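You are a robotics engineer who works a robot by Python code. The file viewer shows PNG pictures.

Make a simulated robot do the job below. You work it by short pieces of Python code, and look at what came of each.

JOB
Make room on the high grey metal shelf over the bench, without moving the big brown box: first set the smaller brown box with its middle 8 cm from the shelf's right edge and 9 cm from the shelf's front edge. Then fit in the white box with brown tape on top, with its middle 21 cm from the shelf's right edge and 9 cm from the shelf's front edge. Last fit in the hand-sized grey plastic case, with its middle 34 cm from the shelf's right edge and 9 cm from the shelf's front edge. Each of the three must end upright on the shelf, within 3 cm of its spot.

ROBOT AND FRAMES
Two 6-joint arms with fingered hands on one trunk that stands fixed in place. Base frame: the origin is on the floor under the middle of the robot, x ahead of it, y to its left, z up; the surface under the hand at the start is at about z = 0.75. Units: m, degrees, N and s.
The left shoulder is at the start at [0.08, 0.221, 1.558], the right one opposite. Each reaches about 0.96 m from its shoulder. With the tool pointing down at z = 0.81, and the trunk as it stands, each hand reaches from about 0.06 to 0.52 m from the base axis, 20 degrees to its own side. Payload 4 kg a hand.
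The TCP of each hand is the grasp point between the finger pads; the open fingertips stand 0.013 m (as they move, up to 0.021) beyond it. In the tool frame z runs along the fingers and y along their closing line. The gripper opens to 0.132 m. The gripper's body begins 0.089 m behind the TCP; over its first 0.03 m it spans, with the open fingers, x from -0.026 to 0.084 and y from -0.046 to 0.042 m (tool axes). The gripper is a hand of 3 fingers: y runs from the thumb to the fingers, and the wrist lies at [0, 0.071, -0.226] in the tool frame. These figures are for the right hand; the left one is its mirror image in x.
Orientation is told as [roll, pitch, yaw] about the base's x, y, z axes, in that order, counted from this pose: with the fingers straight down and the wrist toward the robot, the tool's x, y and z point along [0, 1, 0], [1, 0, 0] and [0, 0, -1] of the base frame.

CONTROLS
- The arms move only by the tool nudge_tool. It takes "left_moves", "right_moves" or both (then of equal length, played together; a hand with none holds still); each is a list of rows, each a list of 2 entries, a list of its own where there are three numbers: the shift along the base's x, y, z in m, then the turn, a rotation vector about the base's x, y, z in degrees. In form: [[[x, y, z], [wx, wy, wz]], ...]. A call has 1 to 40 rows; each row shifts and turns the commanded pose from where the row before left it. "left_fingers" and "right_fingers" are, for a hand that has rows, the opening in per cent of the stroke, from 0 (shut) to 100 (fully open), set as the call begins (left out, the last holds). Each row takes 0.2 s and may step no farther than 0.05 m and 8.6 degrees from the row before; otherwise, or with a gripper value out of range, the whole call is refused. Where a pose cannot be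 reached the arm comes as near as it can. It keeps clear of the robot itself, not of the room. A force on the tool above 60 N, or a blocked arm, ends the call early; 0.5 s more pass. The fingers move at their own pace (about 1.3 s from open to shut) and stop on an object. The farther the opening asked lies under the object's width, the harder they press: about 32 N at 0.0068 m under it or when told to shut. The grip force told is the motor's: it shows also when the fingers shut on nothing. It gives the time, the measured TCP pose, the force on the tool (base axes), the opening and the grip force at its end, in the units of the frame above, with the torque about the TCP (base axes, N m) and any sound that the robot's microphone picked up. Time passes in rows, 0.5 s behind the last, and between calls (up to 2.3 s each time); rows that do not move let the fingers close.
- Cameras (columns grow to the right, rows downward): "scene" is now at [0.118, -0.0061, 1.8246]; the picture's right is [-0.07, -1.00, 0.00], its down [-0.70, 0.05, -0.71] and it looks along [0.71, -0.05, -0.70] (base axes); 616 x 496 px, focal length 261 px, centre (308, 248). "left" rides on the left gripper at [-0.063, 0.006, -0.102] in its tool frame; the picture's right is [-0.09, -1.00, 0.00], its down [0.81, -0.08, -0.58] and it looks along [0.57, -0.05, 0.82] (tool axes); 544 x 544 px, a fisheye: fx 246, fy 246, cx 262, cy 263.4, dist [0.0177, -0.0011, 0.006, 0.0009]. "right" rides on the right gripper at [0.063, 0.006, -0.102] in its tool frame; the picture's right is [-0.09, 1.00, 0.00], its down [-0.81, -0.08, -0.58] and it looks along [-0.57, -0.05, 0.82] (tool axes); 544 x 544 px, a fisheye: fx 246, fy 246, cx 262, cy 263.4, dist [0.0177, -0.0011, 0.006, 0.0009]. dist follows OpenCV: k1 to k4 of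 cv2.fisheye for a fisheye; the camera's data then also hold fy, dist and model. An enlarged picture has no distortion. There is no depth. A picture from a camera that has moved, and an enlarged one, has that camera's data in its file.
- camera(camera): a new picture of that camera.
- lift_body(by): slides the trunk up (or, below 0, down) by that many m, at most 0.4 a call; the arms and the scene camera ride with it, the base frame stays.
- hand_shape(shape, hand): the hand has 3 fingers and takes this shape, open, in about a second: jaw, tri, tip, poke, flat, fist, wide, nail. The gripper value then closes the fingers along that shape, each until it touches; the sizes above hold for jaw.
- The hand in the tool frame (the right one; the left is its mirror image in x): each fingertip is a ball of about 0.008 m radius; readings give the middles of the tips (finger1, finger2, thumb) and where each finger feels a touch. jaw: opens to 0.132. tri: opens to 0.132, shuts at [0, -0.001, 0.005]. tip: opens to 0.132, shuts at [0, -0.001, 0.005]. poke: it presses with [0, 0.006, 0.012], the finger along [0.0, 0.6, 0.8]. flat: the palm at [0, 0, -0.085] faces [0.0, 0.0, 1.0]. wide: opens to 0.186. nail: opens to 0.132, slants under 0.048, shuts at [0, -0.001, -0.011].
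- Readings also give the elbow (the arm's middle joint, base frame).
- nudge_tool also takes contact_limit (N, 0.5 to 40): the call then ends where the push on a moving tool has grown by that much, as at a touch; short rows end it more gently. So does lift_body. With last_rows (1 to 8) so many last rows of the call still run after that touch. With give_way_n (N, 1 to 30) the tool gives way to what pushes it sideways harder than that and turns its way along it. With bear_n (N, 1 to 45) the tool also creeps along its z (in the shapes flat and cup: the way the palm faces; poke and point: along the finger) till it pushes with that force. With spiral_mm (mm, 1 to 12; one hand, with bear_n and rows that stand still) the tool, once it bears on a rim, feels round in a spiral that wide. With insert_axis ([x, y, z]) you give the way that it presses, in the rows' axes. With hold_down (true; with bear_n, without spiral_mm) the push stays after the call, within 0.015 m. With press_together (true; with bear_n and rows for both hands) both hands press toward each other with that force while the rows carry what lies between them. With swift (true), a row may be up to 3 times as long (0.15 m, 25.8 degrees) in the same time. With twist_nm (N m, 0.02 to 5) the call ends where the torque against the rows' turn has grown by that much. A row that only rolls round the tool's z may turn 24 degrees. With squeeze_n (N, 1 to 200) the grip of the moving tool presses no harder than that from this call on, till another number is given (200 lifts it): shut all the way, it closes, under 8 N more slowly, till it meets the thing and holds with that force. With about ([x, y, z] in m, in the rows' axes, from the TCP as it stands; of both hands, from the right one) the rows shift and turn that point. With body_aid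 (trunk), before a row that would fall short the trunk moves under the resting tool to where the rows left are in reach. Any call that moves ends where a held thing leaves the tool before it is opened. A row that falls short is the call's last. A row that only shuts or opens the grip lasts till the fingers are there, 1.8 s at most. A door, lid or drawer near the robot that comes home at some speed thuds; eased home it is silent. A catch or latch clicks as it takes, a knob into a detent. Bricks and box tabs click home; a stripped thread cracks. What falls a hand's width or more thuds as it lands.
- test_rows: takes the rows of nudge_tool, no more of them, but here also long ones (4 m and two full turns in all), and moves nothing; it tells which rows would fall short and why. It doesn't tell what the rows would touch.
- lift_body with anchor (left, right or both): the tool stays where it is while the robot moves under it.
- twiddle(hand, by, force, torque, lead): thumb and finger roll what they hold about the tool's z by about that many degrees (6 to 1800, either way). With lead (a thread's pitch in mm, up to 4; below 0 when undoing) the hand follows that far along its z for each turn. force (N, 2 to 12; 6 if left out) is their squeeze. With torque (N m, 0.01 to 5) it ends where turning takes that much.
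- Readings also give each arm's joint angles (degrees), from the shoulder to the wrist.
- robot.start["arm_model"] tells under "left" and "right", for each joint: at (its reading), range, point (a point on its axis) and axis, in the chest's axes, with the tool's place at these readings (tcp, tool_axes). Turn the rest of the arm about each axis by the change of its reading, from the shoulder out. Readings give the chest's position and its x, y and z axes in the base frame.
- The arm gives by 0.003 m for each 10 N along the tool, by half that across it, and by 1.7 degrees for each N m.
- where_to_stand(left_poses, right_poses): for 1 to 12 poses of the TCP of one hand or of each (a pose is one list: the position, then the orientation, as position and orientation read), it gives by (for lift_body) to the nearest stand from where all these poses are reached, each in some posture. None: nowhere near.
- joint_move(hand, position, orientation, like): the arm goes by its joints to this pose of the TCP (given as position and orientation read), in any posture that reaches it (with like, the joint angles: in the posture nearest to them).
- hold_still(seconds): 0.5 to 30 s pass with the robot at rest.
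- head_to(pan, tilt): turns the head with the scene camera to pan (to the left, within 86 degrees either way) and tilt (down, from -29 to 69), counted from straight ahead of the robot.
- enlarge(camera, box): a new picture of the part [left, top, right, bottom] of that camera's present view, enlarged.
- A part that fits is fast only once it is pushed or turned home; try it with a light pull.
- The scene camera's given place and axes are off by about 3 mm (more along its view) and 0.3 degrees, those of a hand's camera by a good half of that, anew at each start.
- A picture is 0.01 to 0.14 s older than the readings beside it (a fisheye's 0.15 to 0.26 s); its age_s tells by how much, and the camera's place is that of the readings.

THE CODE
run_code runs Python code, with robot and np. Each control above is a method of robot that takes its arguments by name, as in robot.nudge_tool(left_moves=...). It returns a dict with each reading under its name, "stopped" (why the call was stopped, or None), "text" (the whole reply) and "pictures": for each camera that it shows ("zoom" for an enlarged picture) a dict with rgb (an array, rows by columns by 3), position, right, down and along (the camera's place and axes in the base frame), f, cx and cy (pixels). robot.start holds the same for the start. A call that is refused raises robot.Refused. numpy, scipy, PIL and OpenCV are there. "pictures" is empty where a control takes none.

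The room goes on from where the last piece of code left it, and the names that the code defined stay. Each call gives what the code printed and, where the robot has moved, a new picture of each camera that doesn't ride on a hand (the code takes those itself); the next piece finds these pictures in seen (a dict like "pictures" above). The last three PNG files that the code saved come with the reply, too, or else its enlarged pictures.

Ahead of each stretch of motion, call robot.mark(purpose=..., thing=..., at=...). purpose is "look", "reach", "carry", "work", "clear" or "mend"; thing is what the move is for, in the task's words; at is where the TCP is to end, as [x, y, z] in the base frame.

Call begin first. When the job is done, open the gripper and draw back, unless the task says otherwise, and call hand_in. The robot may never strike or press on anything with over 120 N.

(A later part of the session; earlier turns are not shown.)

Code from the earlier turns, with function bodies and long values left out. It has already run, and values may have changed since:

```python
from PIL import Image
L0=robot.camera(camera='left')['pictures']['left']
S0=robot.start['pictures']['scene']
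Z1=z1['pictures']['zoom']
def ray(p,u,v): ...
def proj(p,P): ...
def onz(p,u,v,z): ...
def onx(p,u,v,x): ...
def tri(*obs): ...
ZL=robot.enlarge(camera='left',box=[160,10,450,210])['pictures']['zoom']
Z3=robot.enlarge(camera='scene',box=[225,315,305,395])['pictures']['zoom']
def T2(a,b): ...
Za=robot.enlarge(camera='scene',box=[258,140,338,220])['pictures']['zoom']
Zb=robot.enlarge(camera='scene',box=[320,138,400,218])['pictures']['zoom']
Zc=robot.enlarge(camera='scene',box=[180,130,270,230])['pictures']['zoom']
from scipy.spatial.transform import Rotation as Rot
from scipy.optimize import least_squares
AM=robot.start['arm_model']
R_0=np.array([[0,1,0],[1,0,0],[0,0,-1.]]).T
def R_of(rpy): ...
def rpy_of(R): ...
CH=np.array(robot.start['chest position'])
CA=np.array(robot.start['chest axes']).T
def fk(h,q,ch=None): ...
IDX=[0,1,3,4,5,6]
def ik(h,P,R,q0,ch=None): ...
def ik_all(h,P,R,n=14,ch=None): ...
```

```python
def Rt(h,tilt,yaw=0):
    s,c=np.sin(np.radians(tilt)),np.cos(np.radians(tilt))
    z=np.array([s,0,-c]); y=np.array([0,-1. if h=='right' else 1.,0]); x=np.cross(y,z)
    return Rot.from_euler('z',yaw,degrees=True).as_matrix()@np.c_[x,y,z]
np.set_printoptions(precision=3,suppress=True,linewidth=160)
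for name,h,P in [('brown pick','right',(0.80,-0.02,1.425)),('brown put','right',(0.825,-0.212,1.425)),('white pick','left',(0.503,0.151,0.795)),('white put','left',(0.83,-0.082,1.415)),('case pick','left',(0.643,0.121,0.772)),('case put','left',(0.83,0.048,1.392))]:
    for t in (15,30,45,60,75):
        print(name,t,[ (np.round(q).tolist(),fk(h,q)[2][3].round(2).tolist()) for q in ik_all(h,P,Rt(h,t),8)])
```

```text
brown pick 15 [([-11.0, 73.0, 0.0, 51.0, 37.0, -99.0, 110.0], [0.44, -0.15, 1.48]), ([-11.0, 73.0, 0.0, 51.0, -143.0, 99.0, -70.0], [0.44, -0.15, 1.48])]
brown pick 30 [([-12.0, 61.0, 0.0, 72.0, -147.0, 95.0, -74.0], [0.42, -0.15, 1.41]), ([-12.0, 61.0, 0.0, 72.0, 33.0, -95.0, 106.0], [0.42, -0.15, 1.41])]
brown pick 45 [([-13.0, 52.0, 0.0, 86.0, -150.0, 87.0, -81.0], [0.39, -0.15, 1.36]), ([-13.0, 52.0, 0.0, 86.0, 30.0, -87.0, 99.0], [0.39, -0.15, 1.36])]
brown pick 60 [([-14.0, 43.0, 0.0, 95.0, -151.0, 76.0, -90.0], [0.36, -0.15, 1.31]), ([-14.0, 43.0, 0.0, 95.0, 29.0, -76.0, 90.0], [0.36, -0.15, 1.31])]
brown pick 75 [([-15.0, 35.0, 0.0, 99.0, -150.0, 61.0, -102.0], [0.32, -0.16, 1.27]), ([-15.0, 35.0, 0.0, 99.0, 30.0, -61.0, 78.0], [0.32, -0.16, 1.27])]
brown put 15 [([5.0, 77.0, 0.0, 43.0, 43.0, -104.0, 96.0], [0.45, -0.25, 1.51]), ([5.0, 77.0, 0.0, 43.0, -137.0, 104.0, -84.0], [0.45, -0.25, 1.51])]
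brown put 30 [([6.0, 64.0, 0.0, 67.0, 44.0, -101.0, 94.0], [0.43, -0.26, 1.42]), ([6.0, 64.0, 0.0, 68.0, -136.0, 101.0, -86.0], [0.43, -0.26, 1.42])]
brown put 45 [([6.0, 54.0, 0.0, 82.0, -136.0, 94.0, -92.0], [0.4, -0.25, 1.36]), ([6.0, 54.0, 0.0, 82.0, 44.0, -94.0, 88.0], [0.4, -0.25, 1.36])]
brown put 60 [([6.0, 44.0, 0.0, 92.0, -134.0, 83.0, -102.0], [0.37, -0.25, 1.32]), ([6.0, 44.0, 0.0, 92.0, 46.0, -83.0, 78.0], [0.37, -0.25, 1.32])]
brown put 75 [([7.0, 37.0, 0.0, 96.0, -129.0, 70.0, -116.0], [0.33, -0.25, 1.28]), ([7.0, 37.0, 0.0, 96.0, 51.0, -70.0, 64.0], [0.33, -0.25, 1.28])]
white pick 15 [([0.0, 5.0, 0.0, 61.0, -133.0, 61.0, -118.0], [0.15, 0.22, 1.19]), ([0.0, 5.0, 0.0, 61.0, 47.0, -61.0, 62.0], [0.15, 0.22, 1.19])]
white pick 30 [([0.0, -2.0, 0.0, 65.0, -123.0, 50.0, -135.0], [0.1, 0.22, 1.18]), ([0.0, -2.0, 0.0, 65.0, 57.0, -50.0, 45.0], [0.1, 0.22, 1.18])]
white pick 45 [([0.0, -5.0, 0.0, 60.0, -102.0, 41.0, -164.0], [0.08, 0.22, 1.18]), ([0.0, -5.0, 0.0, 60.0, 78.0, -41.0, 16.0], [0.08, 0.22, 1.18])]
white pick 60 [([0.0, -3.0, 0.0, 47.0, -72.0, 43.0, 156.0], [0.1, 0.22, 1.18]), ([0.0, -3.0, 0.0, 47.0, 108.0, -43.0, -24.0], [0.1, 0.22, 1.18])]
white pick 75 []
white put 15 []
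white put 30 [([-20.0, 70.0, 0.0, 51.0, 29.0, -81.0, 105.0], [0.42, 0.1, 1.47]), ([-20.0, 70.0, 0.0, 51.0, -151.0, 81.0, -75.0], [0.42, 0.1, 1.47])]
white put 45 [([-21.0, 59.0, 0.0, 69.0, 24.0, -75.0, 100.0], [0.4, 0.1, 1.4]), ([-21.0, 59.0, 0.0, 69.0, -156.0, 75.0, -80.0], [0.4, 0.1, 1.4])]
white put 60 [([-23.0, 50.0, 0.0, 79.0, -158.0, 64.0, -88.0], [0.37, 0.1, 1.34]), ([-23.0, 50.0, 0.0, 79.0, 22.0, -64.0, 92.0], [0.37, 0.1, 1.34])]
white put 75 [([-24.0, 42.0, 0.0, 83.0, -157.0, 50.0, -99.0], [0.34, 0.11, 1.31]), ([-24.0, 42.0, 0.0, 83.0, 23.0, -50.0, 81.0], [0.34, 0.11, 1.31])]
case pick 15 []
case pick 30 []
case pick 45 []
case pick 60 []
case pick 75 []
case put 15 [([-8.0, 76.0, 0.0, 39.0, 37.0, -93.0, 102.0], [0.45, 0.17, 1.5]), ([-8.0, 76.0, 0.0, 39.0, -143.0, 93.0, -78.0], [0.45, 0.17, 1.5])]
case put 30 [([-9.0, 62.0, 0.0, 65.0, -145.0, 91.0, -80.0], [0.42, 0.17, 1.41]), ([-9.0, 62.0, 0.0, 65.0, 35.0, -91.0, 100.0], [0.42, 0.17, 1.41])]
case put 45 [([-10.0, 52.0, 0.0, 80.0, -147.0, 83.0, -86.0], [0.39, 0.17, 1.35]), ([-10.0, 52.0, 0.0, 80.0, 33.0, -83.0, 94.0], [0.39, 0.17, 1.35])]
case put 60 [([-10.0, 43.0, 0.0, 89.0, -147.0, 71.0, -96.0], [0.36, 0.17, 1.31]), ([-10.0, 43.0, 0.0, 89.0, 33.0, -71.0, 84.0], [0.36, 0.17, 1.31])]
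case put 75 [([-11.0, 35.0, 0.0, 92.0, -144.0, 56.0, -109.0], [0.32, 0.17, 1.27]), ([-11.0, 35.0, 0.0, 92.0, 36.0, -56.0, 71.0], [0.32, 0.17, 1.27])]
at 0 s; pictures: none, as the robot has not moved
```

```python
Pl=np.array(robot.start['left_position']);Rl=R_of(robot.start['left_orientation'])
def intool(p,P,R,u,v,xt=0):
    o,d=ray(p,u,v);o=R.T@(o-P);d=R.T@d
    return o+d*(xt-o[0])/d[0]
print('thumb mid');
for uv in [(783,505),(790,545),(805,605),(780,720),(755,820)]: print(uv,intool(L0,Pl,Rl,uv[0]/2,uv[1]/2))
print('thumb inner')
for uv in [(754,505),(757,560),(765,620),(748,665),(720,735),(695,800)]: print(uv,intool(L0,Pl,Rl,uv[0]/2,uv[1]/2))
print('thumb outer')
for uv in [(812,500),(830,560),(868,630),(855,720),(835,825)]: print(uv,intool(L0,Pl,Rl,uv[0]/2,uv[1]/2))
print('finger inner')
for uv in [(278,425),(260,480),(252,540),(290,670),(325,775)]: print(uv,intool(L0,Pl,Rl,uv[0]/2,uv[1]/2,-0.012))
print('finger outer')
for uv in [(225,420),(185,470),(143,540),(153,670),(178,790)]: print(uv,intool(L0,Pl,Rl,uv[0]/2,uv[1]/2,-0.012))
print('tips px',[2*proj(L0,Pl+Rl@np.array(t)) for t in robot.start['left_fingertips']])
print('case top from scene',onx(Z3,789/2,430/2,0.5934))
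for z in(0.775,0.78,0.785):
    print(z,[onz(ZL,u/2,v/2,z) for u,v in[(102,545),(76,315),(329,350),(302,564)]],[onz(Z3,u/2,v/2,z) for u,v in[(549,127),(789,113),(788,428),(531,442)]])
for dz in(0,-0.05,-0.08,-0.1,-0.13):
  for t in(20,30,40):
    ch=CH+[0,0,dz]
    print(dz,t,[[np.round(q).tolist() for q in ik_all('left',P,Rt('left',t),6,ch) if q[5]<0] for P in[(0.64,0.121,0.768),(0.83,0.048,1.39),(0.83,0.048,1.45)]])
```

```text
thumb mid
(783, 505) [ 0.    -0.076  0.008]
(790, 545) [ 0.    -0.068 -0.013]
(805, 605) [-0.    -0.062 -0.035]
(780, 720) [-0.    -0.043 -0.064]
(755, 820) [ 0.    -0.033 -0.081]
thumb inner
(754, 505) [ 0.    -0.065  0.006]
(757, 560) [-0.    -0.055 -0.02 ]
(765, 620) [ 0.    -0.049 -0.04 ]
(748, 665) [ 0.    -0.041 -0.051]
(720, 735) [ 0.    -0.031 -0.066]
(695, 800) [-0.    -0.024 -0.076]
thumb outer
(812, 500) [ 0.    -0.09   0.013]
(830, 560) [ 0.    -0.079 -0.018]
(868, 630) [-0.    -0.076 -0.043]
(855, 720) [-0.    -0.059 -0.065]
(835, 825) [-0.    -0.046 -0.084]
finger inner
(278, 425) [-0.012  0.065  0.007]
(260, 480) [-0.012  0.056 -0.021]
(252, 540) [-0.012  0.048 -0.041]
(290, 670) [-0.012  0.031 -0.067]
(325, 775) [-0.012  0.022 -0.081]
finger outer
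(225, 420) [-0.012  0.083  0.009]
(185, 470) [-0.012  0.078 -0.019]
(143, 540) [-0.012  0.071 -0.045]
(153, 670) [-0.012  0.051 -0.071]
(178, 790) [-0.012  0.039 -0.087]
tips px [array([246.424, 426.857]), array([261.597, 502.644]), array([785.714, 510.639])]
case top from scene [0.593 0.078 0.772]
0.775 [array([0.699, 0.164, 0.775]), array([0.698, 0.08 , 0.775]), array([0.584, 0.08 , 0.775]), array([0.584, 0.162, 0.775])] [array([0.708, 0.164, 0.775]), array([0.708, 0.079, 0.775]), array([0.593, 0.078, 0.775]), array([0.594, 0.163, 0.775])]
0.78 [array([0.697, 0.164, 0.78 ]), array([0.696, 0.081, 0.78 ]), array([0.584, 0.081, 0.78 ]), array([0.585, 0.162, 0.78 ])] [array([0.706, 0.163, 0.78 ]), array([0.705, 0.078, 0.78 ]), array([0.591, 0.078, 0.78 ]), array([0.592, 0.162, 0.78 ])]
0.785 [array([0.696, 0.163, 0.785]), array([0.695, 0.083, 0.785]), array([0.584, 0.083, 0.785]), array([0.585, 0.162, 0.785])] [array([0.703, 0.162, 0.785]), array([0.702, 0.078, 0.785]), array([0.588, 0.078, 0.785]), array([0.59 , 0.161, 0.785])]
0 20 [[], [[-9.0, 70.0, 0.0, 50.0, 37.0, -93.0, 102.0]], [[-9.0, 77.0, 0.0, 47.0, 37.0, -95.0, 104.0]]]
0 30 [[], [[-9.0, 62.0, 0.0, 65.0, 35.0, -90.0, 100.0]], [[-9.0, 68.0, 0.0, 63.0, 35.0, -94.0, 102.0]]]
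0 40 [[], [[-10.0, 55.0, 0.0, 75.0, 34.0, -86.0, 96.0]], [[-10.0, 61.0, 0.0, 74.0, 34.0, -90.0, 99.0]]]
-0.05 20 [[[-3.0, 30.0, 0.0, 26.0, 56.0, -49.0, 51.0]], [[-9.0, 75.0, 0.0, 47.0, 37.0, -95.0, 104.0]], [[-9.0, 83.0, 0.0, 41.0, 37.0, -96.0, 105.0]]]
-0.05 30 [[[-4.0, 22.0, 0.0, 36.0, 61.0, -45.0, 42.0]], [[-9.0, 67.0, 0.0, 63.0, 35.0, -93.0, 102.0]], [[-9.0, 74.0, 0.0, 60.0, 35.0, -96.0, 104.0]]]
-0.05 40 [[[-4.0, 18.0, 0.0, 38.0, 73.0, -39.0, 26.0]], [[-10.0, 60.0, 0.0, 75.0, 34.0, -89.0, 98.0]], [[-10.0, 66.0, 0.0, 72.0, 34.0, -93.0, 101.0]]]
-0.08 20 [[[-3.0, 23.0, 0.0, 44.0, 49.0, -56.0, 62.0]], [[-9.0, 79.0, 0.0, 45.0, 37.0, -96.0, 105.0]], [[-9.0, 88.0, 0.0, 36.0, 37.0, -96.0, 105.0]]]
-0.08 30 [[[-4.0, 17.0, 0.0, 50.0, 54.0, -50.0, 52.0]], [[-9.0, 70.0, 0.0, 62.0, 35.0, -95.0, 103.0]], [[-9.0, 78.0, 0.0, 57.0, 35.0, -97.0, 104.0]]]
-0.08 40 [[[-4.0, 13.0, 0.0, 51.0, 64.0, -43.0, 38.0]], [[-10.0, 63.0, 0.0, 74.0, 34.0, -91.0, 100.0]], [[-10.0, 70.0, 0.0, 70.0, 34.0, -94.0, 101.0]]]
-0.1 20 [[[-3.0, 21.0, 0.0, 51.0, 47.0, -60.0, 66.0]], [[-9.0, 82.0, 0.0, 42.0, 37.0, -96.0, 105.0]], [[-9.0, 92.0, 0.0, 31.0, 37.0, -96.0, 104.0]]]
-0.1 30 [[[-4.0, 15.0, 0.0, 57.0, 51.0, -53.0, 57.0]], [[-9.0, 72.0, 0.0, 60.0, 35.0, -96.0, 104.0]], [[-9.0, 80.0, 0.0, 54.0, 35.0, -97.0, 105.0]]]
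-0.1 40 [[[-4.0, 11.0, 0.0, 58.0, 59.0, -45.0, 44.0]], [[-10.0, 65.0, 0.0, 73.0, 34.0, -92.0, 100.0]], [[-10.0, 73.0, 0.0, 68.0, 34.0, -95.0, 102.0]]]
-0.13 20 [[[-3.0, 19.0, 0.0, 60.0, 44.0, -64.0, 71.0]], [[-9.0, 86.0, 0.0, 38.0, 37.0, -96.0, 105.0]], [[-9.0, 100.0, 0.0, 18.0, 37.0, -92.0, 101.0]]]
-0.13 30 [[[-4.0, 13.0, 0.0, 65.0, 48.0, -57.0, 63.0]], [[-9.0, 76.0, 0.0, 58.0, 35.0, -97.0, 104.0]], [[-9.0, 85.0, 0.0, 50.0, 35.0, -97.0, 105.0]]]
-0.13 40 [[[-4.0, 9.0, 0.0, 67.0, 54.0, -48.0, 51.0]], [[-10.0, 69.0, 0.0, 71.0, 34.0, -94.0, 101.0]], [[-10.0, 76.0, 0.0, 66.0, 34.0, -96.0, 103.0]]]
at 0 s; pictures: none, as the robot has not moved
```

```python
from scipy.interpolate import CubicSpline, PchipInterpolator
from scipy.spatial.transform import RotationSpline
print('bottle cap',tri((S0,472/2,826/2),(ZL,895/2,752/2)))
state=dict(robot.start)
def pose(h): return np.array(state[h+'_position']),R_of(state[h+'_orientation'])
def plan(wps,vmax=0.04,wmax=7.0,ramp=3):
    """smooth path through waypoints [(P,R),..] -> list of poses, one per row"""
    Ps=np.array([w[0] for w in wps],float);Rs=Rot.from_matrix(np.array([w[1] for w in wps]))
    d=[max(np.linalg.norm(Ps[i+1]-Ps[i])/vmax,np.degrees((Rs[i+1]*Rs[i].inv()).magnitude())/wmax,1e-3) for i in range(len(Ps)-1)]
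    t=np.r_[0,np.cumsum(d)]
    sp=PchipInterpolator(t,Ps); rv=(Rs*Rs[-1].inv()).as_rotvec(); sr=PchipInterpolator(t,rv)
    tt=np.linspace(0,t[-1],600);PP=sp(tt);RR=Rot.from_rotvec(sr(tt))*Rs[-1]
    c=np.maximum(np.linalg.norm(np.diff(PP,axis=0),axis=1)/vmax,np.degrees((RR[1:]*RR[:-1].inv()).magnitude())/wmax)
    s=np.r_[0,np.cumsum(c+1e-9)];n=1
    while True:
        w=np.array([min(1,(i+1)/(ramp+.5),(n-i)/(ramp+.5)) for i in range(n)])
        if w.sum()>=s[-1]: break
        n+=1
    ti=np.interp(np.r_[0,np.cumsum(w)]/w.sum()*s[-1],s,tt)
    return [(sp(x),(Rot.from_rotvec(sr(x))*Rs[-1]).as_matrix()) for x in ti]
def rows_of(path):
    return [[(b[0]-a[0]).round(5).tolist(),np.degrees(Rot.from_matrix(b[1]@a[1].T).as_rotvec()).round(3).tolist()] for a,b in zip(path[:-1],path[1:])]
OBS={'shelf':([0.733,-0.297,1.34],[1.125,0.297,1.376]),'postL':([0.73,0.257,0.75],[0.77,0.297,1.37]),'postR':([0.73,-0.297,0.75],[0.77,-0.257,1.37]),
 'big':([0.768,0.126,1.37],[1.09,0.277,1.463]),'brown':([0.733,-0.072,1.37],[0.879,0.03,1.473]),'bench':([0.2,-2,0.7],[1.12,0.3,0.75]),
 'white':([0.445,0.102,0.75],[0.562,0.2,0.827]),'case':([0.584,0.078,0.75],[0.70,0.164,0.776]),'bottle':([0.31,0.18,0.75],[0.39,0.25,0.9])}
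def spheres(h,q,P,R,ch,w=0.132,held=None):
    sx=1 if h=='right' else -1; t=w/2+0.008; m=0.06-(0.132-w)*0.25
    L=[('f1',(0.012,t,0.008),.009),('f2',(-0.012,t,0.008),.009),('th',(0,-t,0.008),.009),('fm1',(0.012,m,-0.04),.014),('fm2',(-0.012,m,-0.04),.014),('tm',(0,-m,-0.04),.014),
       ('palm',(0,0,-0.11),.05),('body',(0,0.02,-0.16),.05),('cam',(0.063*sx,0.006,-0.105),.028)]
    S=[(n,P+R@np.array(p),r) for n,p,r in L]
    pts=fk(h,q,ch)[2]
    S+=[('wrist',pts[5],.068),('elbow',pts[3],.075)]+[('fore',pts[3]+(pts[5]-pts[3])*a,.05) for a in(.25,.5,.75)]
    if held is not None: S+=[('held',P+R@p,0.0) for p in held]
    return S
def check(h,path,w=0.132,held=None,skip=(),q=None,ch=None,every=2):
    q=state[h+'_joint angles'] if q is None else q; ch=np.array(state['chest position']) if ch is None else ch
    worst={}
    for i,(P,R) in enumerate(path):
        q,e=ik(h,P,R,q,ch)
        for n,c,r in spheres(h,q,P,R,ch,w,held):
            for o,(lo,hi) in OBS.items():
                if o in skip: continue
                dd=np.linalg.norm(np.maximum(0,np.maximum(np.array(lo)-c,c-np.array(hi))))-r
                if dd<worst.get(o,(9,))[0]: worst[o]=(round(float(dd),3),n,i)
        if i%every==0 or i==len(path)-1 or e>2e-3: print(i,P,np.round(q[IDX]),'err %.4f'%e)
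    print({k:v for k,v in worst.items() if v[0]<0.12}); return q
P,R=pose('right')
pre=np.array([0.775,-0.021,1.53])
path=plan([(P,R),((0.575,-0.19,1.12),Rt('right',18,45)),((0.59,-0.12,1.35),Rt('right',36,10)),((0.665,-0.06,1.50),Rt('right',34,0)),(pre,Rt('right',30))])
print(len(path));check('right',path)
print(robot.test_rows(right_moves=rows_of(path))['text'])
```

```text
bottle cap (array([0.346, 0.2  , 0.901]), [0.0012, 0.0012])
25
0 [ 0.601 -0.222  0.943] [   0.   41.   33.   -0. -114.   -0.] err 0.0000
1 [ 0.599 -0.222  0.948] [   1.   41.   34.    1. -115.    1.] err 0.0029
2 [ 0.596 -0.221  0.958] [   1.   43.   31.    5. -115.    4.] err 0.0119
3 [ 0.591 -0.219  0.976] [   3.   46.   25.    9. -115.    7.] err 0.0252
4 [ 0.586 -0.215  0.998] [   4.   51.   18.   15. -115.   11.] err 0.0401
5 [ 0.582 -0.211  1.022] [   6.   60.    2.   19. -110.   12.] err 0.0529
6 [ 0.579 -0.206  1.048] [   7.   62.    2.   24. -113.   16.] err 0.0684
7 [ 0.576 -0.199  1.077] [   7.   63.    2.   30. -115.   21.] err 0.0853
8 [ 0.575 -0.193  1.107] [   8.   65.    2.   35. -115.   27.] err 0.1039
9 [ 0.575 -0.185  1.139] [   8.   67.    2.   39. -115.   34.] err 0.1235
10 [ 0.576 -0.177  1.172] [   7.   69.    2.   43. -115.   40.] err 0.1435
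11 [ 0.578 -0.167  1.207] [   7.   72.    2.   47. -115.   46.] err 0.1633
12 [ 0.58  -0.156  1.243] [   6.   76.    2.   50. -115.   53.] err 0.1823
13 [ 0.583 -0.144  1.28 ] [   5.   80.    2.   52. -115.   60.] err 0.1985
14 [ 0.586 -0.132  1.317] [   3.   84.    2.   52. -115.   67.] err 0.2102
15 [ 0.59  -0.119  1.353] [   0.   89.    2.   50. -114.   76.] err 0.2150
16 [ 0.599 -0.107  1.389] [  -3.   94.    2.   46. -112.   84.] err 0.2114
17 [ 0.611 -0.095  1.424] [  -6.   98.    2.   42. -109.   91.] err 0.2014
18 [ 0.628 -0.083  1.457] [  -8.  101.    2.   39. -106.   97.] err 0.1861
19 [ 0.649 -0.069  1.486] [ -10.  104.    2.   36. -103.  100.] err 0.1659
20 [ 0.678 -0.054  1.507] [-11. 106.   2.  34. -99. 100.] err 0.1405
21 [ 0.712 -0.04   1.52 ] [-12. 106.   2.  34. -95. 100.] err 0.1125
22 [ 0.743 -0.03   1.527] [-12. 106.   2.  34. -91.  98.] err 0.0881
23 [ 0.764 -0.024  1.53 ] [-12. 106.   2.  34. -88.  98.] err 0.0721
24 [ 0.775 -0.021  1.53 ] [-12. 106.   2.  34. -86.  97.] err 0.0641
{'shelf': (-0.061, 'wrist', 11), 'postR': (-0.061, 'wrist', 11), 'big': (0.086, 'th', 24), 'brown': (0.035, 'th', 21)}
right hand would fall short: row 1, 2, 3, 4, 5, 6, 7, 8, 9, 10, 11, 12, 13, 14, 15, 16, 17, 18, 20, 21, 22, 23, 24 (row 1: joint 5 at its end (1 is at the shoulder); short by 0.005 m and 1.0 degrees; another posture of the arm reaches the last pose; with body_aid the robot looks for a place from which the rows are in reach)
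right fingertips at the last pose, as now bent (base frame): [[0.785, -0.094, 1.533], [0.764, -0.094, 1.521], [0.774, 0.055, 1.528]]
at 0 s; pictures: scene
```

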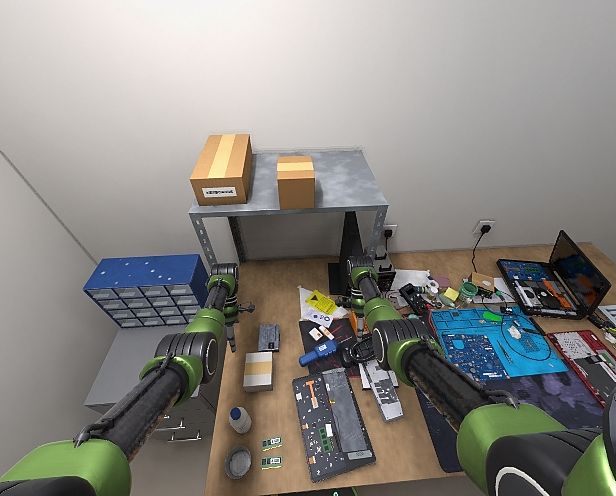

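```python
def q7(x): q=np.zeros(7);q[IDX]=x;return q
def jplan(h,mids,Pe,Re,ch=None,n=24,start=None,q0=None,**kw):
    ch=np.array(state['chest position']) if ch is None else ch
    P0,R0_=pose(h) if start is None else start
    qs,_=ik(h,P0,R0_,state[h+'_joint angles'] if q0 is None else q0,ch)
    qe,e=ik(h,np.array(Pe),Re,q7(mids[-1]),ch); assert e<1e-3,(qe,e)
    C=np.array([qs[IDX]]+[np.array(m,float) for m in mids]+[qe[IDX]])
    from scipy.special import comb
    N=len(C)-1; wps=[]
    for t in np.linspace(0,1,n):
        q=sum(comb(N,k)*t**k*(1-t)**(N-k)*C[k] for k in range(N+1))
        p,r,_=fk(h,q7(q),ch); wps.append((p,r))
    wps[0]=(P0,R0_); wps[-1]=(np.array(Pe,float),Re)
    return plan(wps,**kw)
path=jplan('right',[[0,12,75,8,-100,25],[-6,25,118,26,-98,80],[-12,66,98,33,-106,106]],pre,Rt('right',30))
print(len(path));check('right',path)
print(robot.test_rows(right_moves=rows_of(path))['text'])
```

```text
26
0 [ 0.601 -0.222  0.943] [   0.   41.   33.   -0. -114.   -0.] err 0.0000
2 [ 0.605 -0.222  0.932] [   0.   37.   40.    1. -112.    4.] err 0.0000
4 [ 0.623 -0.221  0.938] [  -0.   31.   52.    4. -109.   13.] err 0.0000
6 [ 0.653 -0.216  0.974] [  -1.   28.   63.    8. -106.   23.] err 0.0000
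8 [ 0.684 -0.207  1.031] [  -2.   27.   73.   11. -104.   34.] err 0.0000
10 [ 0.712 -0.193  1.101] [  -3.   28.   82.   14. -103.   45.] err 0.0000
12 [ 0.733 -0.176  1.172] [  -4.   30.   88.   18. -102.   55.] err 0.0000
14 [ 0.748 -0.156  1.245] [  -5.   34.   93.   21. -102.   65.] err 0.0000
16 [ 0.758 -0.133  1.317] [  -7.   39.   96.   24. -102.   75.] err 0.0000
18 [ 0.763 -0.107  1.389] [  -8.   45.   97.   27. -102.   85.] err 0.0000
20 [ 0.765 -0.078  1.461] [ -10.   53.   95.   30. -103.   95.] err 0.0000
22 [ 0.766 -0.044  1.529] [ -11.   63.   87.   32. -104.  105.] err 0.0000
24 [ 0.773 -0.023  1.537] [ -12.   70.   76.   34. -104.  112.] err 0.0000
25 [ 0.775 -0.021  1.53 ] [ -13.   71.   74.   34. -104.  112.] err 0.0000
{'shelf': (-0.017, 'cam', 14), 'postR': (-0.006, 'f2', 8), 'big': (0.086, 'th', 25), 'brown': (-0.012, 'tm', 19)}
every row is in reach
right fingertips at the last pose, as now bent (base frame): [[0.785, -0.094, 1.533], [0.765, -0.094, 1.521], [0.775, 0.055, 1.528]]
at 0 s; pictures: scene
```

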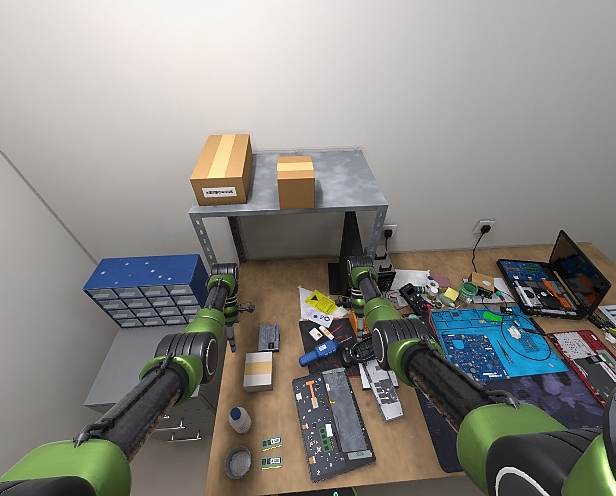

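```python
from scipy.special import comb
def sdist(c,lo,hi):
    d=np.maximum(np.array(lo)-c,c-np.array(hi)); return np.linalg.norm(np.maximum(d,0))+min(d.max(),0)
def optmids(h,mids,Pe,Re,clear,ch=None,w=0.132,held=None,start=None,q0=None,n=20,wrot=0.15,level=None):
    ch=np.array(state['chest position']) if ch is None else ch
    P0,R0_=pose(h) if start is None else start
    qs,_=ik(h,P0,R0_,state[h+'_joint angles'] if q0 is None else q0,ch)
    qe,e=ik(h,np.array(Pe),Re,q7(mids[-1]),ch); assert e<1e-3
    N=len(mids)+1; ts=np.linspace(0,1,n); B=np.array([[comb(N,k)*t**k*(1-t)**(N-k) for k in range(N+1)] for t in ts])
    def res(x):
        Q=B@np.vstack([qs[IDX],x.reshape(-1,6),qe[IDX]]);Ps=[];Rs=[];r=[]
        for q in Q:
            P,R,_=fk(h,q7(q),ch);Ps.append(P);Rs.append(R)
            S=spheres(h,q7(q),P,R,ch,w,held)
            for o,c in clear.items(): r.append(5*max(0,c-min(sdist(cc,*OBS[o])-rr for _,cc,rr in S)))
            r.append(0.02*max(0,-110-q[4]))
        Ps=np.array(Ps);Rs=Rot.from_matrix(np.array(Rs));dv=(Rs[1:]*Rs[:-1].inv()).as_rotvec()
        return np.r_[r,np.diff(Ps,axis=0).ravel(),3*np.diff(Ps,2,axis=0).ravel(),wrot*dv.ravel(),3*wrot*np.diff(dv,axis=0).ravel()]
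    s=least_squares(res,np.array(mids,float).ravel(),x_scale=20,max_nfev=25)
    return s.x.reshape(-1,6)
import time;t0=time.time()
pre=np.array([0.77,-0.021,1.545])
mids=optmids('right',[[0,15,80,8,-106,25],[-6,25,135,26,-108,80],[-12,70,110,33,-110,106]],pre,Rt('right',33),{'shelf':0.06,'postR':0.07,'brown':0.055})
print(mids,time.time()-t0)
path=jplan('right',mids,pre,Rt('right',33))
print(len(path));check('right',path)
print([np.round(rpy_of(r)).tolist() for p,r in path[::3]])
print(robot.test_rows(right_moves=rows_of(path))['text'])
```

```text
[[ -32.01   -11.718  129.389    4.618 -100.52    66.047]
 [ -13.959   30.033  102.642   19.852 -112.877   76.987]
 [  -8.227   35.006  156.802   51.419 -113.565  117.585]] 6.876743793487549
26
0 [ 0.601 -0.222  0.943] [   0.   41.   33.   -0. -114.   -0.] err 0.0000
2 [ 0.607 -0.205  0.941] [  -2.   36.   42.    0. -114.    5.] err 0.0000
4 [ 0.614 -0.17   0.948] [  -8.   28.   58.    2. -111.   17.] err 0.0000
6 [ 0.614 -0.135  0.983] [ -12.   21.   74.    4. -109.   31.] err 0.0000
8 [ 0.612 -0.108  1.037] [ -16.   17.   88.    7. -108.   44.] err 0.0000
10 [ 0.613 -0.087  1.103] [ -17.   16.  100.   11. -108.   56.] err 0.0000
12 [ 0.618 -0.072  1.177] [ -18.   18.  109.   16. -108.   68.] err 0.0000
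14 [ 0.626 -0.063  1.253] [ -17.   22.  115.   21. -109.   78.] err 0.0000
16 [ 0.633 -0.058  1.329] [ -15.   28.  119.   27. -110.   88.] err 0.0000
18 [ 0.642 -0.055  1.405] [ -13.   35.  121.   33. -110.   97.] err 0.0000
20 [ 0.661 -0.048  1.479] [ -12.   45.  117.   37. -110.  106.] err 0.0000
22 [ 0.711 -0.035  1.534] [ -12.   58.  101.   38. -107.  112.] err 0.0000
24 [ 0.761 -0.023  1.545] [ -13.   68.   82.   34. -105.  112.] err 0.0000
25 [ 0.77  -0.021  1.545] [ -13.   70.   77.   33. -104.  112.] err 0.0000
{'shelf': (0.06, 'f1', 17), 'postR': (-0.0, 'wrist', 0), 'big': (0.096, 'th', 25), 'brown': (0.052, 'f2', 22)}
[[-0.0, 0.0, 0.0], [-5.0, -10.0, -4.0], [-4.0, -26.0, -15.0], [9.0, -35.0, -36.0], [27.0, -32.0, -58.0], [39.0, -22.0, -73.0], [46.0, -10.0, -80.0], [46.0, 0.0, -84.0], [35.0, 1.0, -89.0]]
every row is in reach
right fingertips at the last pose, as now bent (base frame): [[0.78, -0.094, 1.549], [0.76, -0.094, 1.536], [0.769, 0.055, 1.543]]
at 0 s; pictures: scene
```

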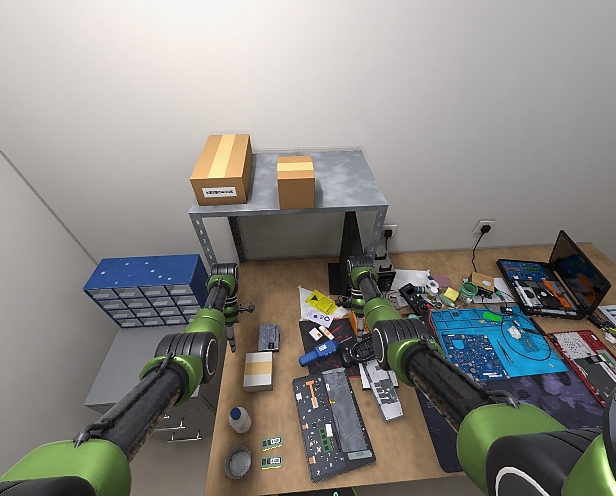

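```python
def show(r,h):
    print('stopped:',r['stopped'])
    for k,v in r.items():
        if k.startswith(h) or k in('time_s','chest position','trunk travel left (down, up)') or 'sound' in k: print(' ',k,v)
def go(h,path,**kw):
    global state
    r=robot.nudge_tool(**{h+'_moves':rows_of(path)},**kw); state.update({k:v for k,v in r.items() if k!='pictures'}); show(r,h); return r
def save2(p,n):
    Image.fromarray(p['rgb']).resize((p['rgb'].shape[1]*2,p['rgb'].shape[0]*2),Image.LANCZOS).save(n+'.png')
robot.mark(purpose='reach',thing='smaller brown box',at=[0.805,-0.021,1.455])
r=go('right',path)
print(r['text'])
R1=robot.camera(camera='right')['pictures']['right'];save2(R1,'R1')
print({k:v for k,v in R1.items() if k!='rgb'})
```

```text
stopped: None
  time_s 6.3
  right_position [0.7701, -0.021, 1.5459]
  right_orientation [33.0, 0.2, -90.0]
  right_force [0.1, 0.1, 0.0]
  right_wrist_torque [0.01, 0.03, 0.0]
  right_grip_width 0.1319
  right_gripper_force 0.1
  right_shape jaw
  right_fingertips [[0.012, 0.0744, 0.0047], [-0.0119, 0.074, 0.0048], [0.0001, -0.0745, 0.0044]]
  right_joint angles [-12.9, 69.7, 0.0, 79.4, 33.7, -105.2, 112.8]
  right_elbow [0.4365, -0.1407, 1.4653]
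  right joints allow a turn about the tool's z of [70.0, -20.0]
  trunk travel left (down, up) [-0.811, 0.029]
  chest position [0.0072, 0.0016, 1.5568]
time_s: 6.3
left_position: [0.6004, 0.2213, 0.9415]
left_orientation: [0.0, 0.2, 0.0]
left_force: [0.7, 0.1, 0.3]
left_wrist_torque: [0.0, -0.02, -0.01]
left_grip_width: 0.1319
left_gripper_force: 0.0
left_shape: jaw
left_fingertips: [[-0.0118, 0.0739, 0.0053], [0.0119, 0.0739, 0.0053], [-0.0004, -0.0749, 0.0038]]
left_joint angles: [0.0, 38.9, 0.0, 37.0, 0.0, -115.8, 0.0]
left_elbow: [0.3437, 0.2214, 1.2884]
right_position: [0.7701, -0.021, 1.5459]
right_orientation: [33.0, 0.2, -90.0]
right_force: [0.1, 0.1, 0.0]
right_wrist_torque: [0.01, 0.03, 0.0]
right_grip_width: 0.1319
right_gripper_force: 0.1
right_shape: jaw
right_fingertips: [[0.012, 0.0744, 0.0047], [-0.0119, 0.074, 0.0048], [0.0001, -0.0745, 0.0044]]
right_joint angles: [-12.9, 69.7, 0.0, 79.4, 33.7, -105.2, 112.8]
right_elbow: [0.4365, -0.1407, 1.4653]
right joints allow a turn about the tool's z of: [70.0, -20.0]
trunk travel left (down, up): [-0.811, 0.029]
chest position: [0.0072, 0.0016, 1.5568]
chest axes: [[1.0, 0.0, -0.0039], [0.0, 1.0, -0.0005], [0.0039, 0.0005, 1.0]]
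head pan, tilt: [-4.2, 44.5]
{'position': array([ 0.766, -0.028,  1.666]), 'right': array([-0.077, -0.996, -0.055]), 'down': array([-0.996,  0.075,  0.038]), 'along': array([-0.033,  0.058, -0.998]), 'f': 246.0, 'cx': 262.0, 'cy': 263.4, 'fy': 246.0, 'dist': array([ 0.018, -0.001,  0.006,  0.001]), 'model': 'fisheye', 'age_s': 0.209}
at 6 s; pictures: scene, R1.png
```

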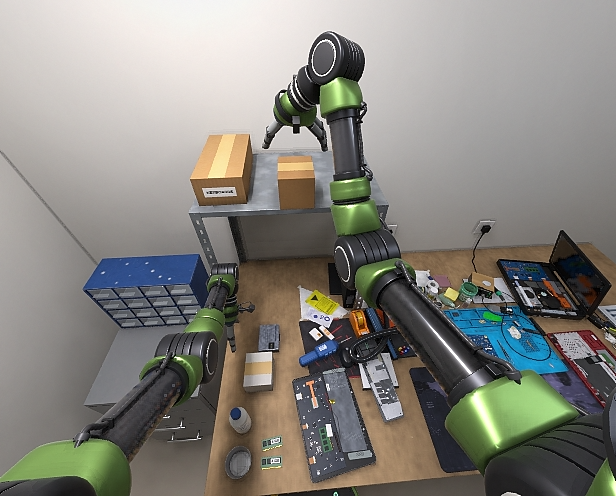

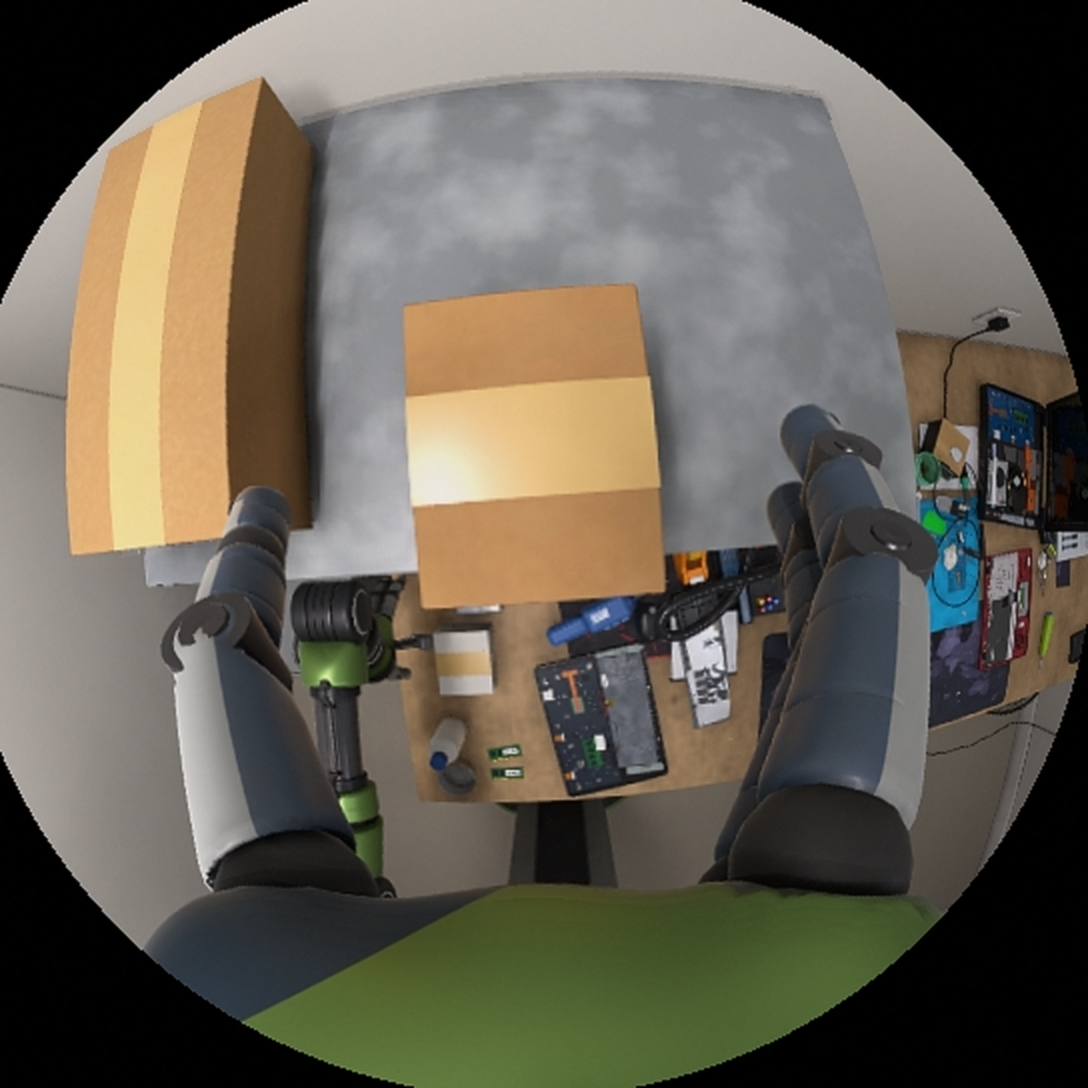

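```python
np.set_printoptions(precision=4,suppress=True,linewidth=160)
def T(*o): return tri(*[(p,u/2,v/2) for p,u,v in o])
print('small top')
for a,b in [((359,489),(423,608)),((826,470),(664,591)),((777,196),(635,284)),((365,209),(404,306))]: print(T((Za,*a),(R1,*b)))
print('big')
for a,b in [((266,490),(72,555)),((857,40),(262,77)),((459,53),(110,150)),((834,730),(313,527))]: print(T((Zc,*a),(R1,*b)))
print('shelf FL',T((Zc,254,823),(R1,146,586)),'BR',T((Zb,630,154),(R1,822,98)))
for z in (1.37,1.375):
    print(z,'right edge',[onz(R1,u/2,v/2,z) for u,v in[(822,98),(865,220),(897,330),(914,440)]],'front',[onz(R1,u/2,v/2,z) for u,v in[(146,586),(300,581),(410,574),(680,551),(770,547)]])
```

```text
small top
(array([0.7301, 0.028 , 1.4735]), [0.0007, 0.0007])
(array([ 0.7302, -0.07  ,  1.4741]), [0.0003, 0.0003])
(array([ 0.8572, -0.0701,  1.4747]), [0.0004, 0.0004])
(array([0.8575, 0.0278, 1.4744]), [0.0007, 0.0007])
big
(array([0.7635, 0.2627, 1.4642]), [0.0004, 0.0004])
(array([1.061 , 0.1301, 1.4648]), [0.0005, 0.0005])
(array([1.0609, 0.2684, 1.4639]), [0.0008, 0.0008])
(array([0.767 , 0.1253, 1.3768]), [0.0008, 0.0008])
shelf FL (array([0.7331, 0.2861, 1.3773]), [0.0001, 0.0001]) BR (array([ 1.0976, -0.2887,  1.3771]), [0.0011, 0.0011])
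1.37 right edge [array([ 1.1069, -0.2966,  1.37  ]), array([ 0.9738, -0.293 ,  1.37  ]), array([ 0.8805, -0.2965,  1.37  ]), array([ 0.7977, -0.2963,  1.37  ])] front [array([0.7323, 0.2939, 1.37  ]), array([0.7317, 0.1421, 1.37  ]), array([0.7325, 0.063 , 1.37  ]), array([ 0.7345, -0.1049,  1.37  ]), array([ 0.7318, -0.1662,  1.37  ])]
1.375 right edge [array([ 1.1012, -0.2921,  1.375 ]), array([ 0.9703, -0.2885,  1.375 ]), array([ 0.8786, -0.292 ,  1.375 ]), array([ 0.7972, -0.2918,  1.375 ])] front [array([0.7328, 0.2884, 1.375 ]), array([0.7323, 0.1392, 1.375 ]), array([0.733 , 0.0615, 1.375 ]), array([ 0.735 , -0.1036,  1.375 ]), array([ 0.7324, -0.1639,  1.375 ])]
at 6 s; pictures: none, as the robot has not moved
```

```python
ZS=1.377;XF=0.733;YR=-0.289
OBS['shelf']=([XF,YR,1.345],[1.1,0.287,ZS]);OBS['big']=([0.763,0.125,ZS],[1.062,0.269,1.465]);OBS['brown']=([0.73,-0.07,ZS],[0.858,0.028,1.474])
G1=np.array([0.789,-0.021,1.456])
path=plan([pose('right'),(G1,Rt('right',30))],vmax=0.022,ramp=2)
print(len(path))
r=go('right',path)
if r['stopped'] is None and np.linalg.norm(r['right_force'])<4:
    r=robot.nudge_tool(right_moves=[[[0,0,0],[0,0,0]]],right_fingers=0,squeeze_n=25);state.update({k:v for k,v in r.items() if k!='pictures'});show(r,'right')
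R2=robot.camera(camera='right')['pictures']['right'];save2(R2,'R2')
```

```text
7
stopped: None
  time_s 8.2
  right_position [0.783, -0.0209, 1.4712]
  right_orientation [30.9, 3.4, -90.0]
  right_force [1.0, -2.0, 23.8]
  right_wrist_torque [2.02, 0.03, -0.04]
  right_grip_width 0.132
  right_gripper_force 0.0
  right_shape jaw
  right_fingertips [[0.012, 0.0744, 0.0047], [-0.0119, 0.074, 0.0048], [-0.0009, -0.0825, -0.0004]]
  right_touch [None, None, [-0.0039, -0.086, 0.0066]]
  right_joint angles [-11.5, 62.6, 0.0, 78.0, 36.5, -98.4, 110.5]
  right_elbow [0.4224, -0.1499, 1.42]
  right joints allow a turn about the tool's z of [70.0, -30.0]
  trunk travel left (down, up) [-0.811, 0.029]
  chest position [0.0015, -0.0011, 1.5583]
at 8 s; pictures: scene, R2.png
```

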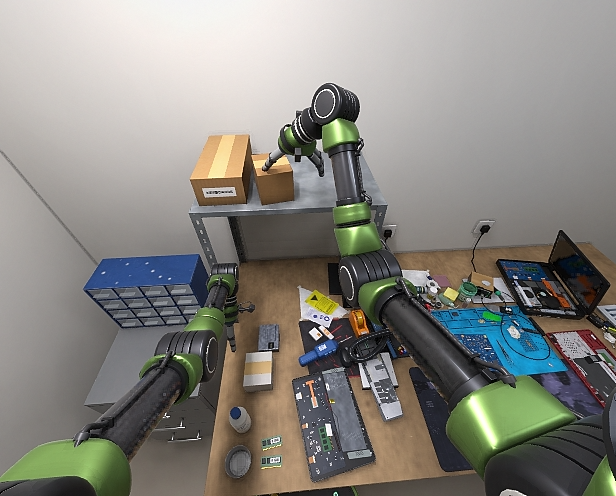

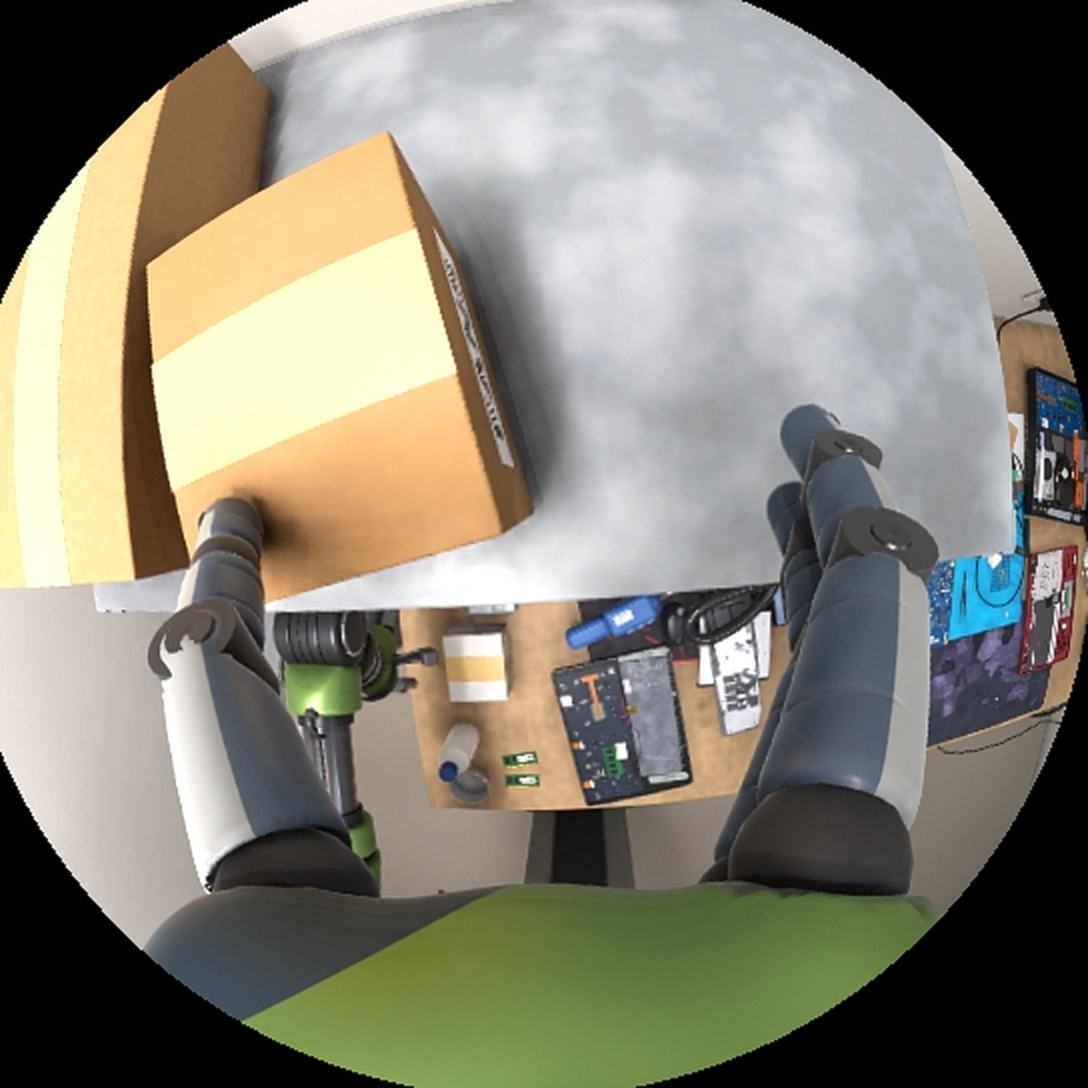

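```python
print([onz(R2,u/2,v/2,1.474) for u,v in[(388,131),(147,265),(503,535)]],onz(R2,535/2,512/2,ZS))
robot.mark(purpose='mend',thing='smaller brown box',at=[0.779,-0.021,1.516])
r=robot.nudge_tool(right_moves=[[[-0.001,0,0.012],[0,0,0]],[[-0.003,0,0.02],[0,0,0]],[[-0.003,0,0.02],[0,0,0]],[[-0.001,0,0.008],[0,0,0]]]);state.update({k:v for k,v in r.items() if k!='pictures'});show(r,'right')
R3=robot.camera(camera='right')['pictures']['right'];save2(R3,'R3')
Zd=robot.enlarge(camera='scene',box=[185,120,325,230])['pictures']['zoom'];save2(Zd,'Zd')
```

```text
[array([0.8955, 0.0106, 1.474 ]), array([0.8767, 0.1041, 1.474 ]), array([ 0.7744, -0.0151,  1.474 ])] [ 0.7752 -0.0145  1.377 ]
stopped: None
  time_s 10.4
  right_position [0.7772, -0.0212, 1.516]
  right_orientation [30.0, -0.3, -89.8]
  right_force [0.9, 0.2, -1.0]
  right_wrist_torque [0.0, 0.01, 0.01]
  right_grip_width 0.1316
  right_gripper_force 0.1
  right_shape jaw
  right_fingertips [[0.012, 0.0744, 0.0047], [-0.0119, 0.074, 0.0048], [0.0005, -0.0752, 0.0034]]
  right_joint angles [-12.6, 68.9, 0.0, 75.6, 33.9, -104.0, 111.9]
  right_elbow [0.4354, -0.1392, 1.4585]
  right joints allow a turn about the tool's z of [70.0, -20.0]
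  trunk travel left (down, up) [-0.811, 0.029]
  chest position [0.0051, 0.0009, 1.5582]
at 10 s; pictures: scene, R3.png, Zd.png
```

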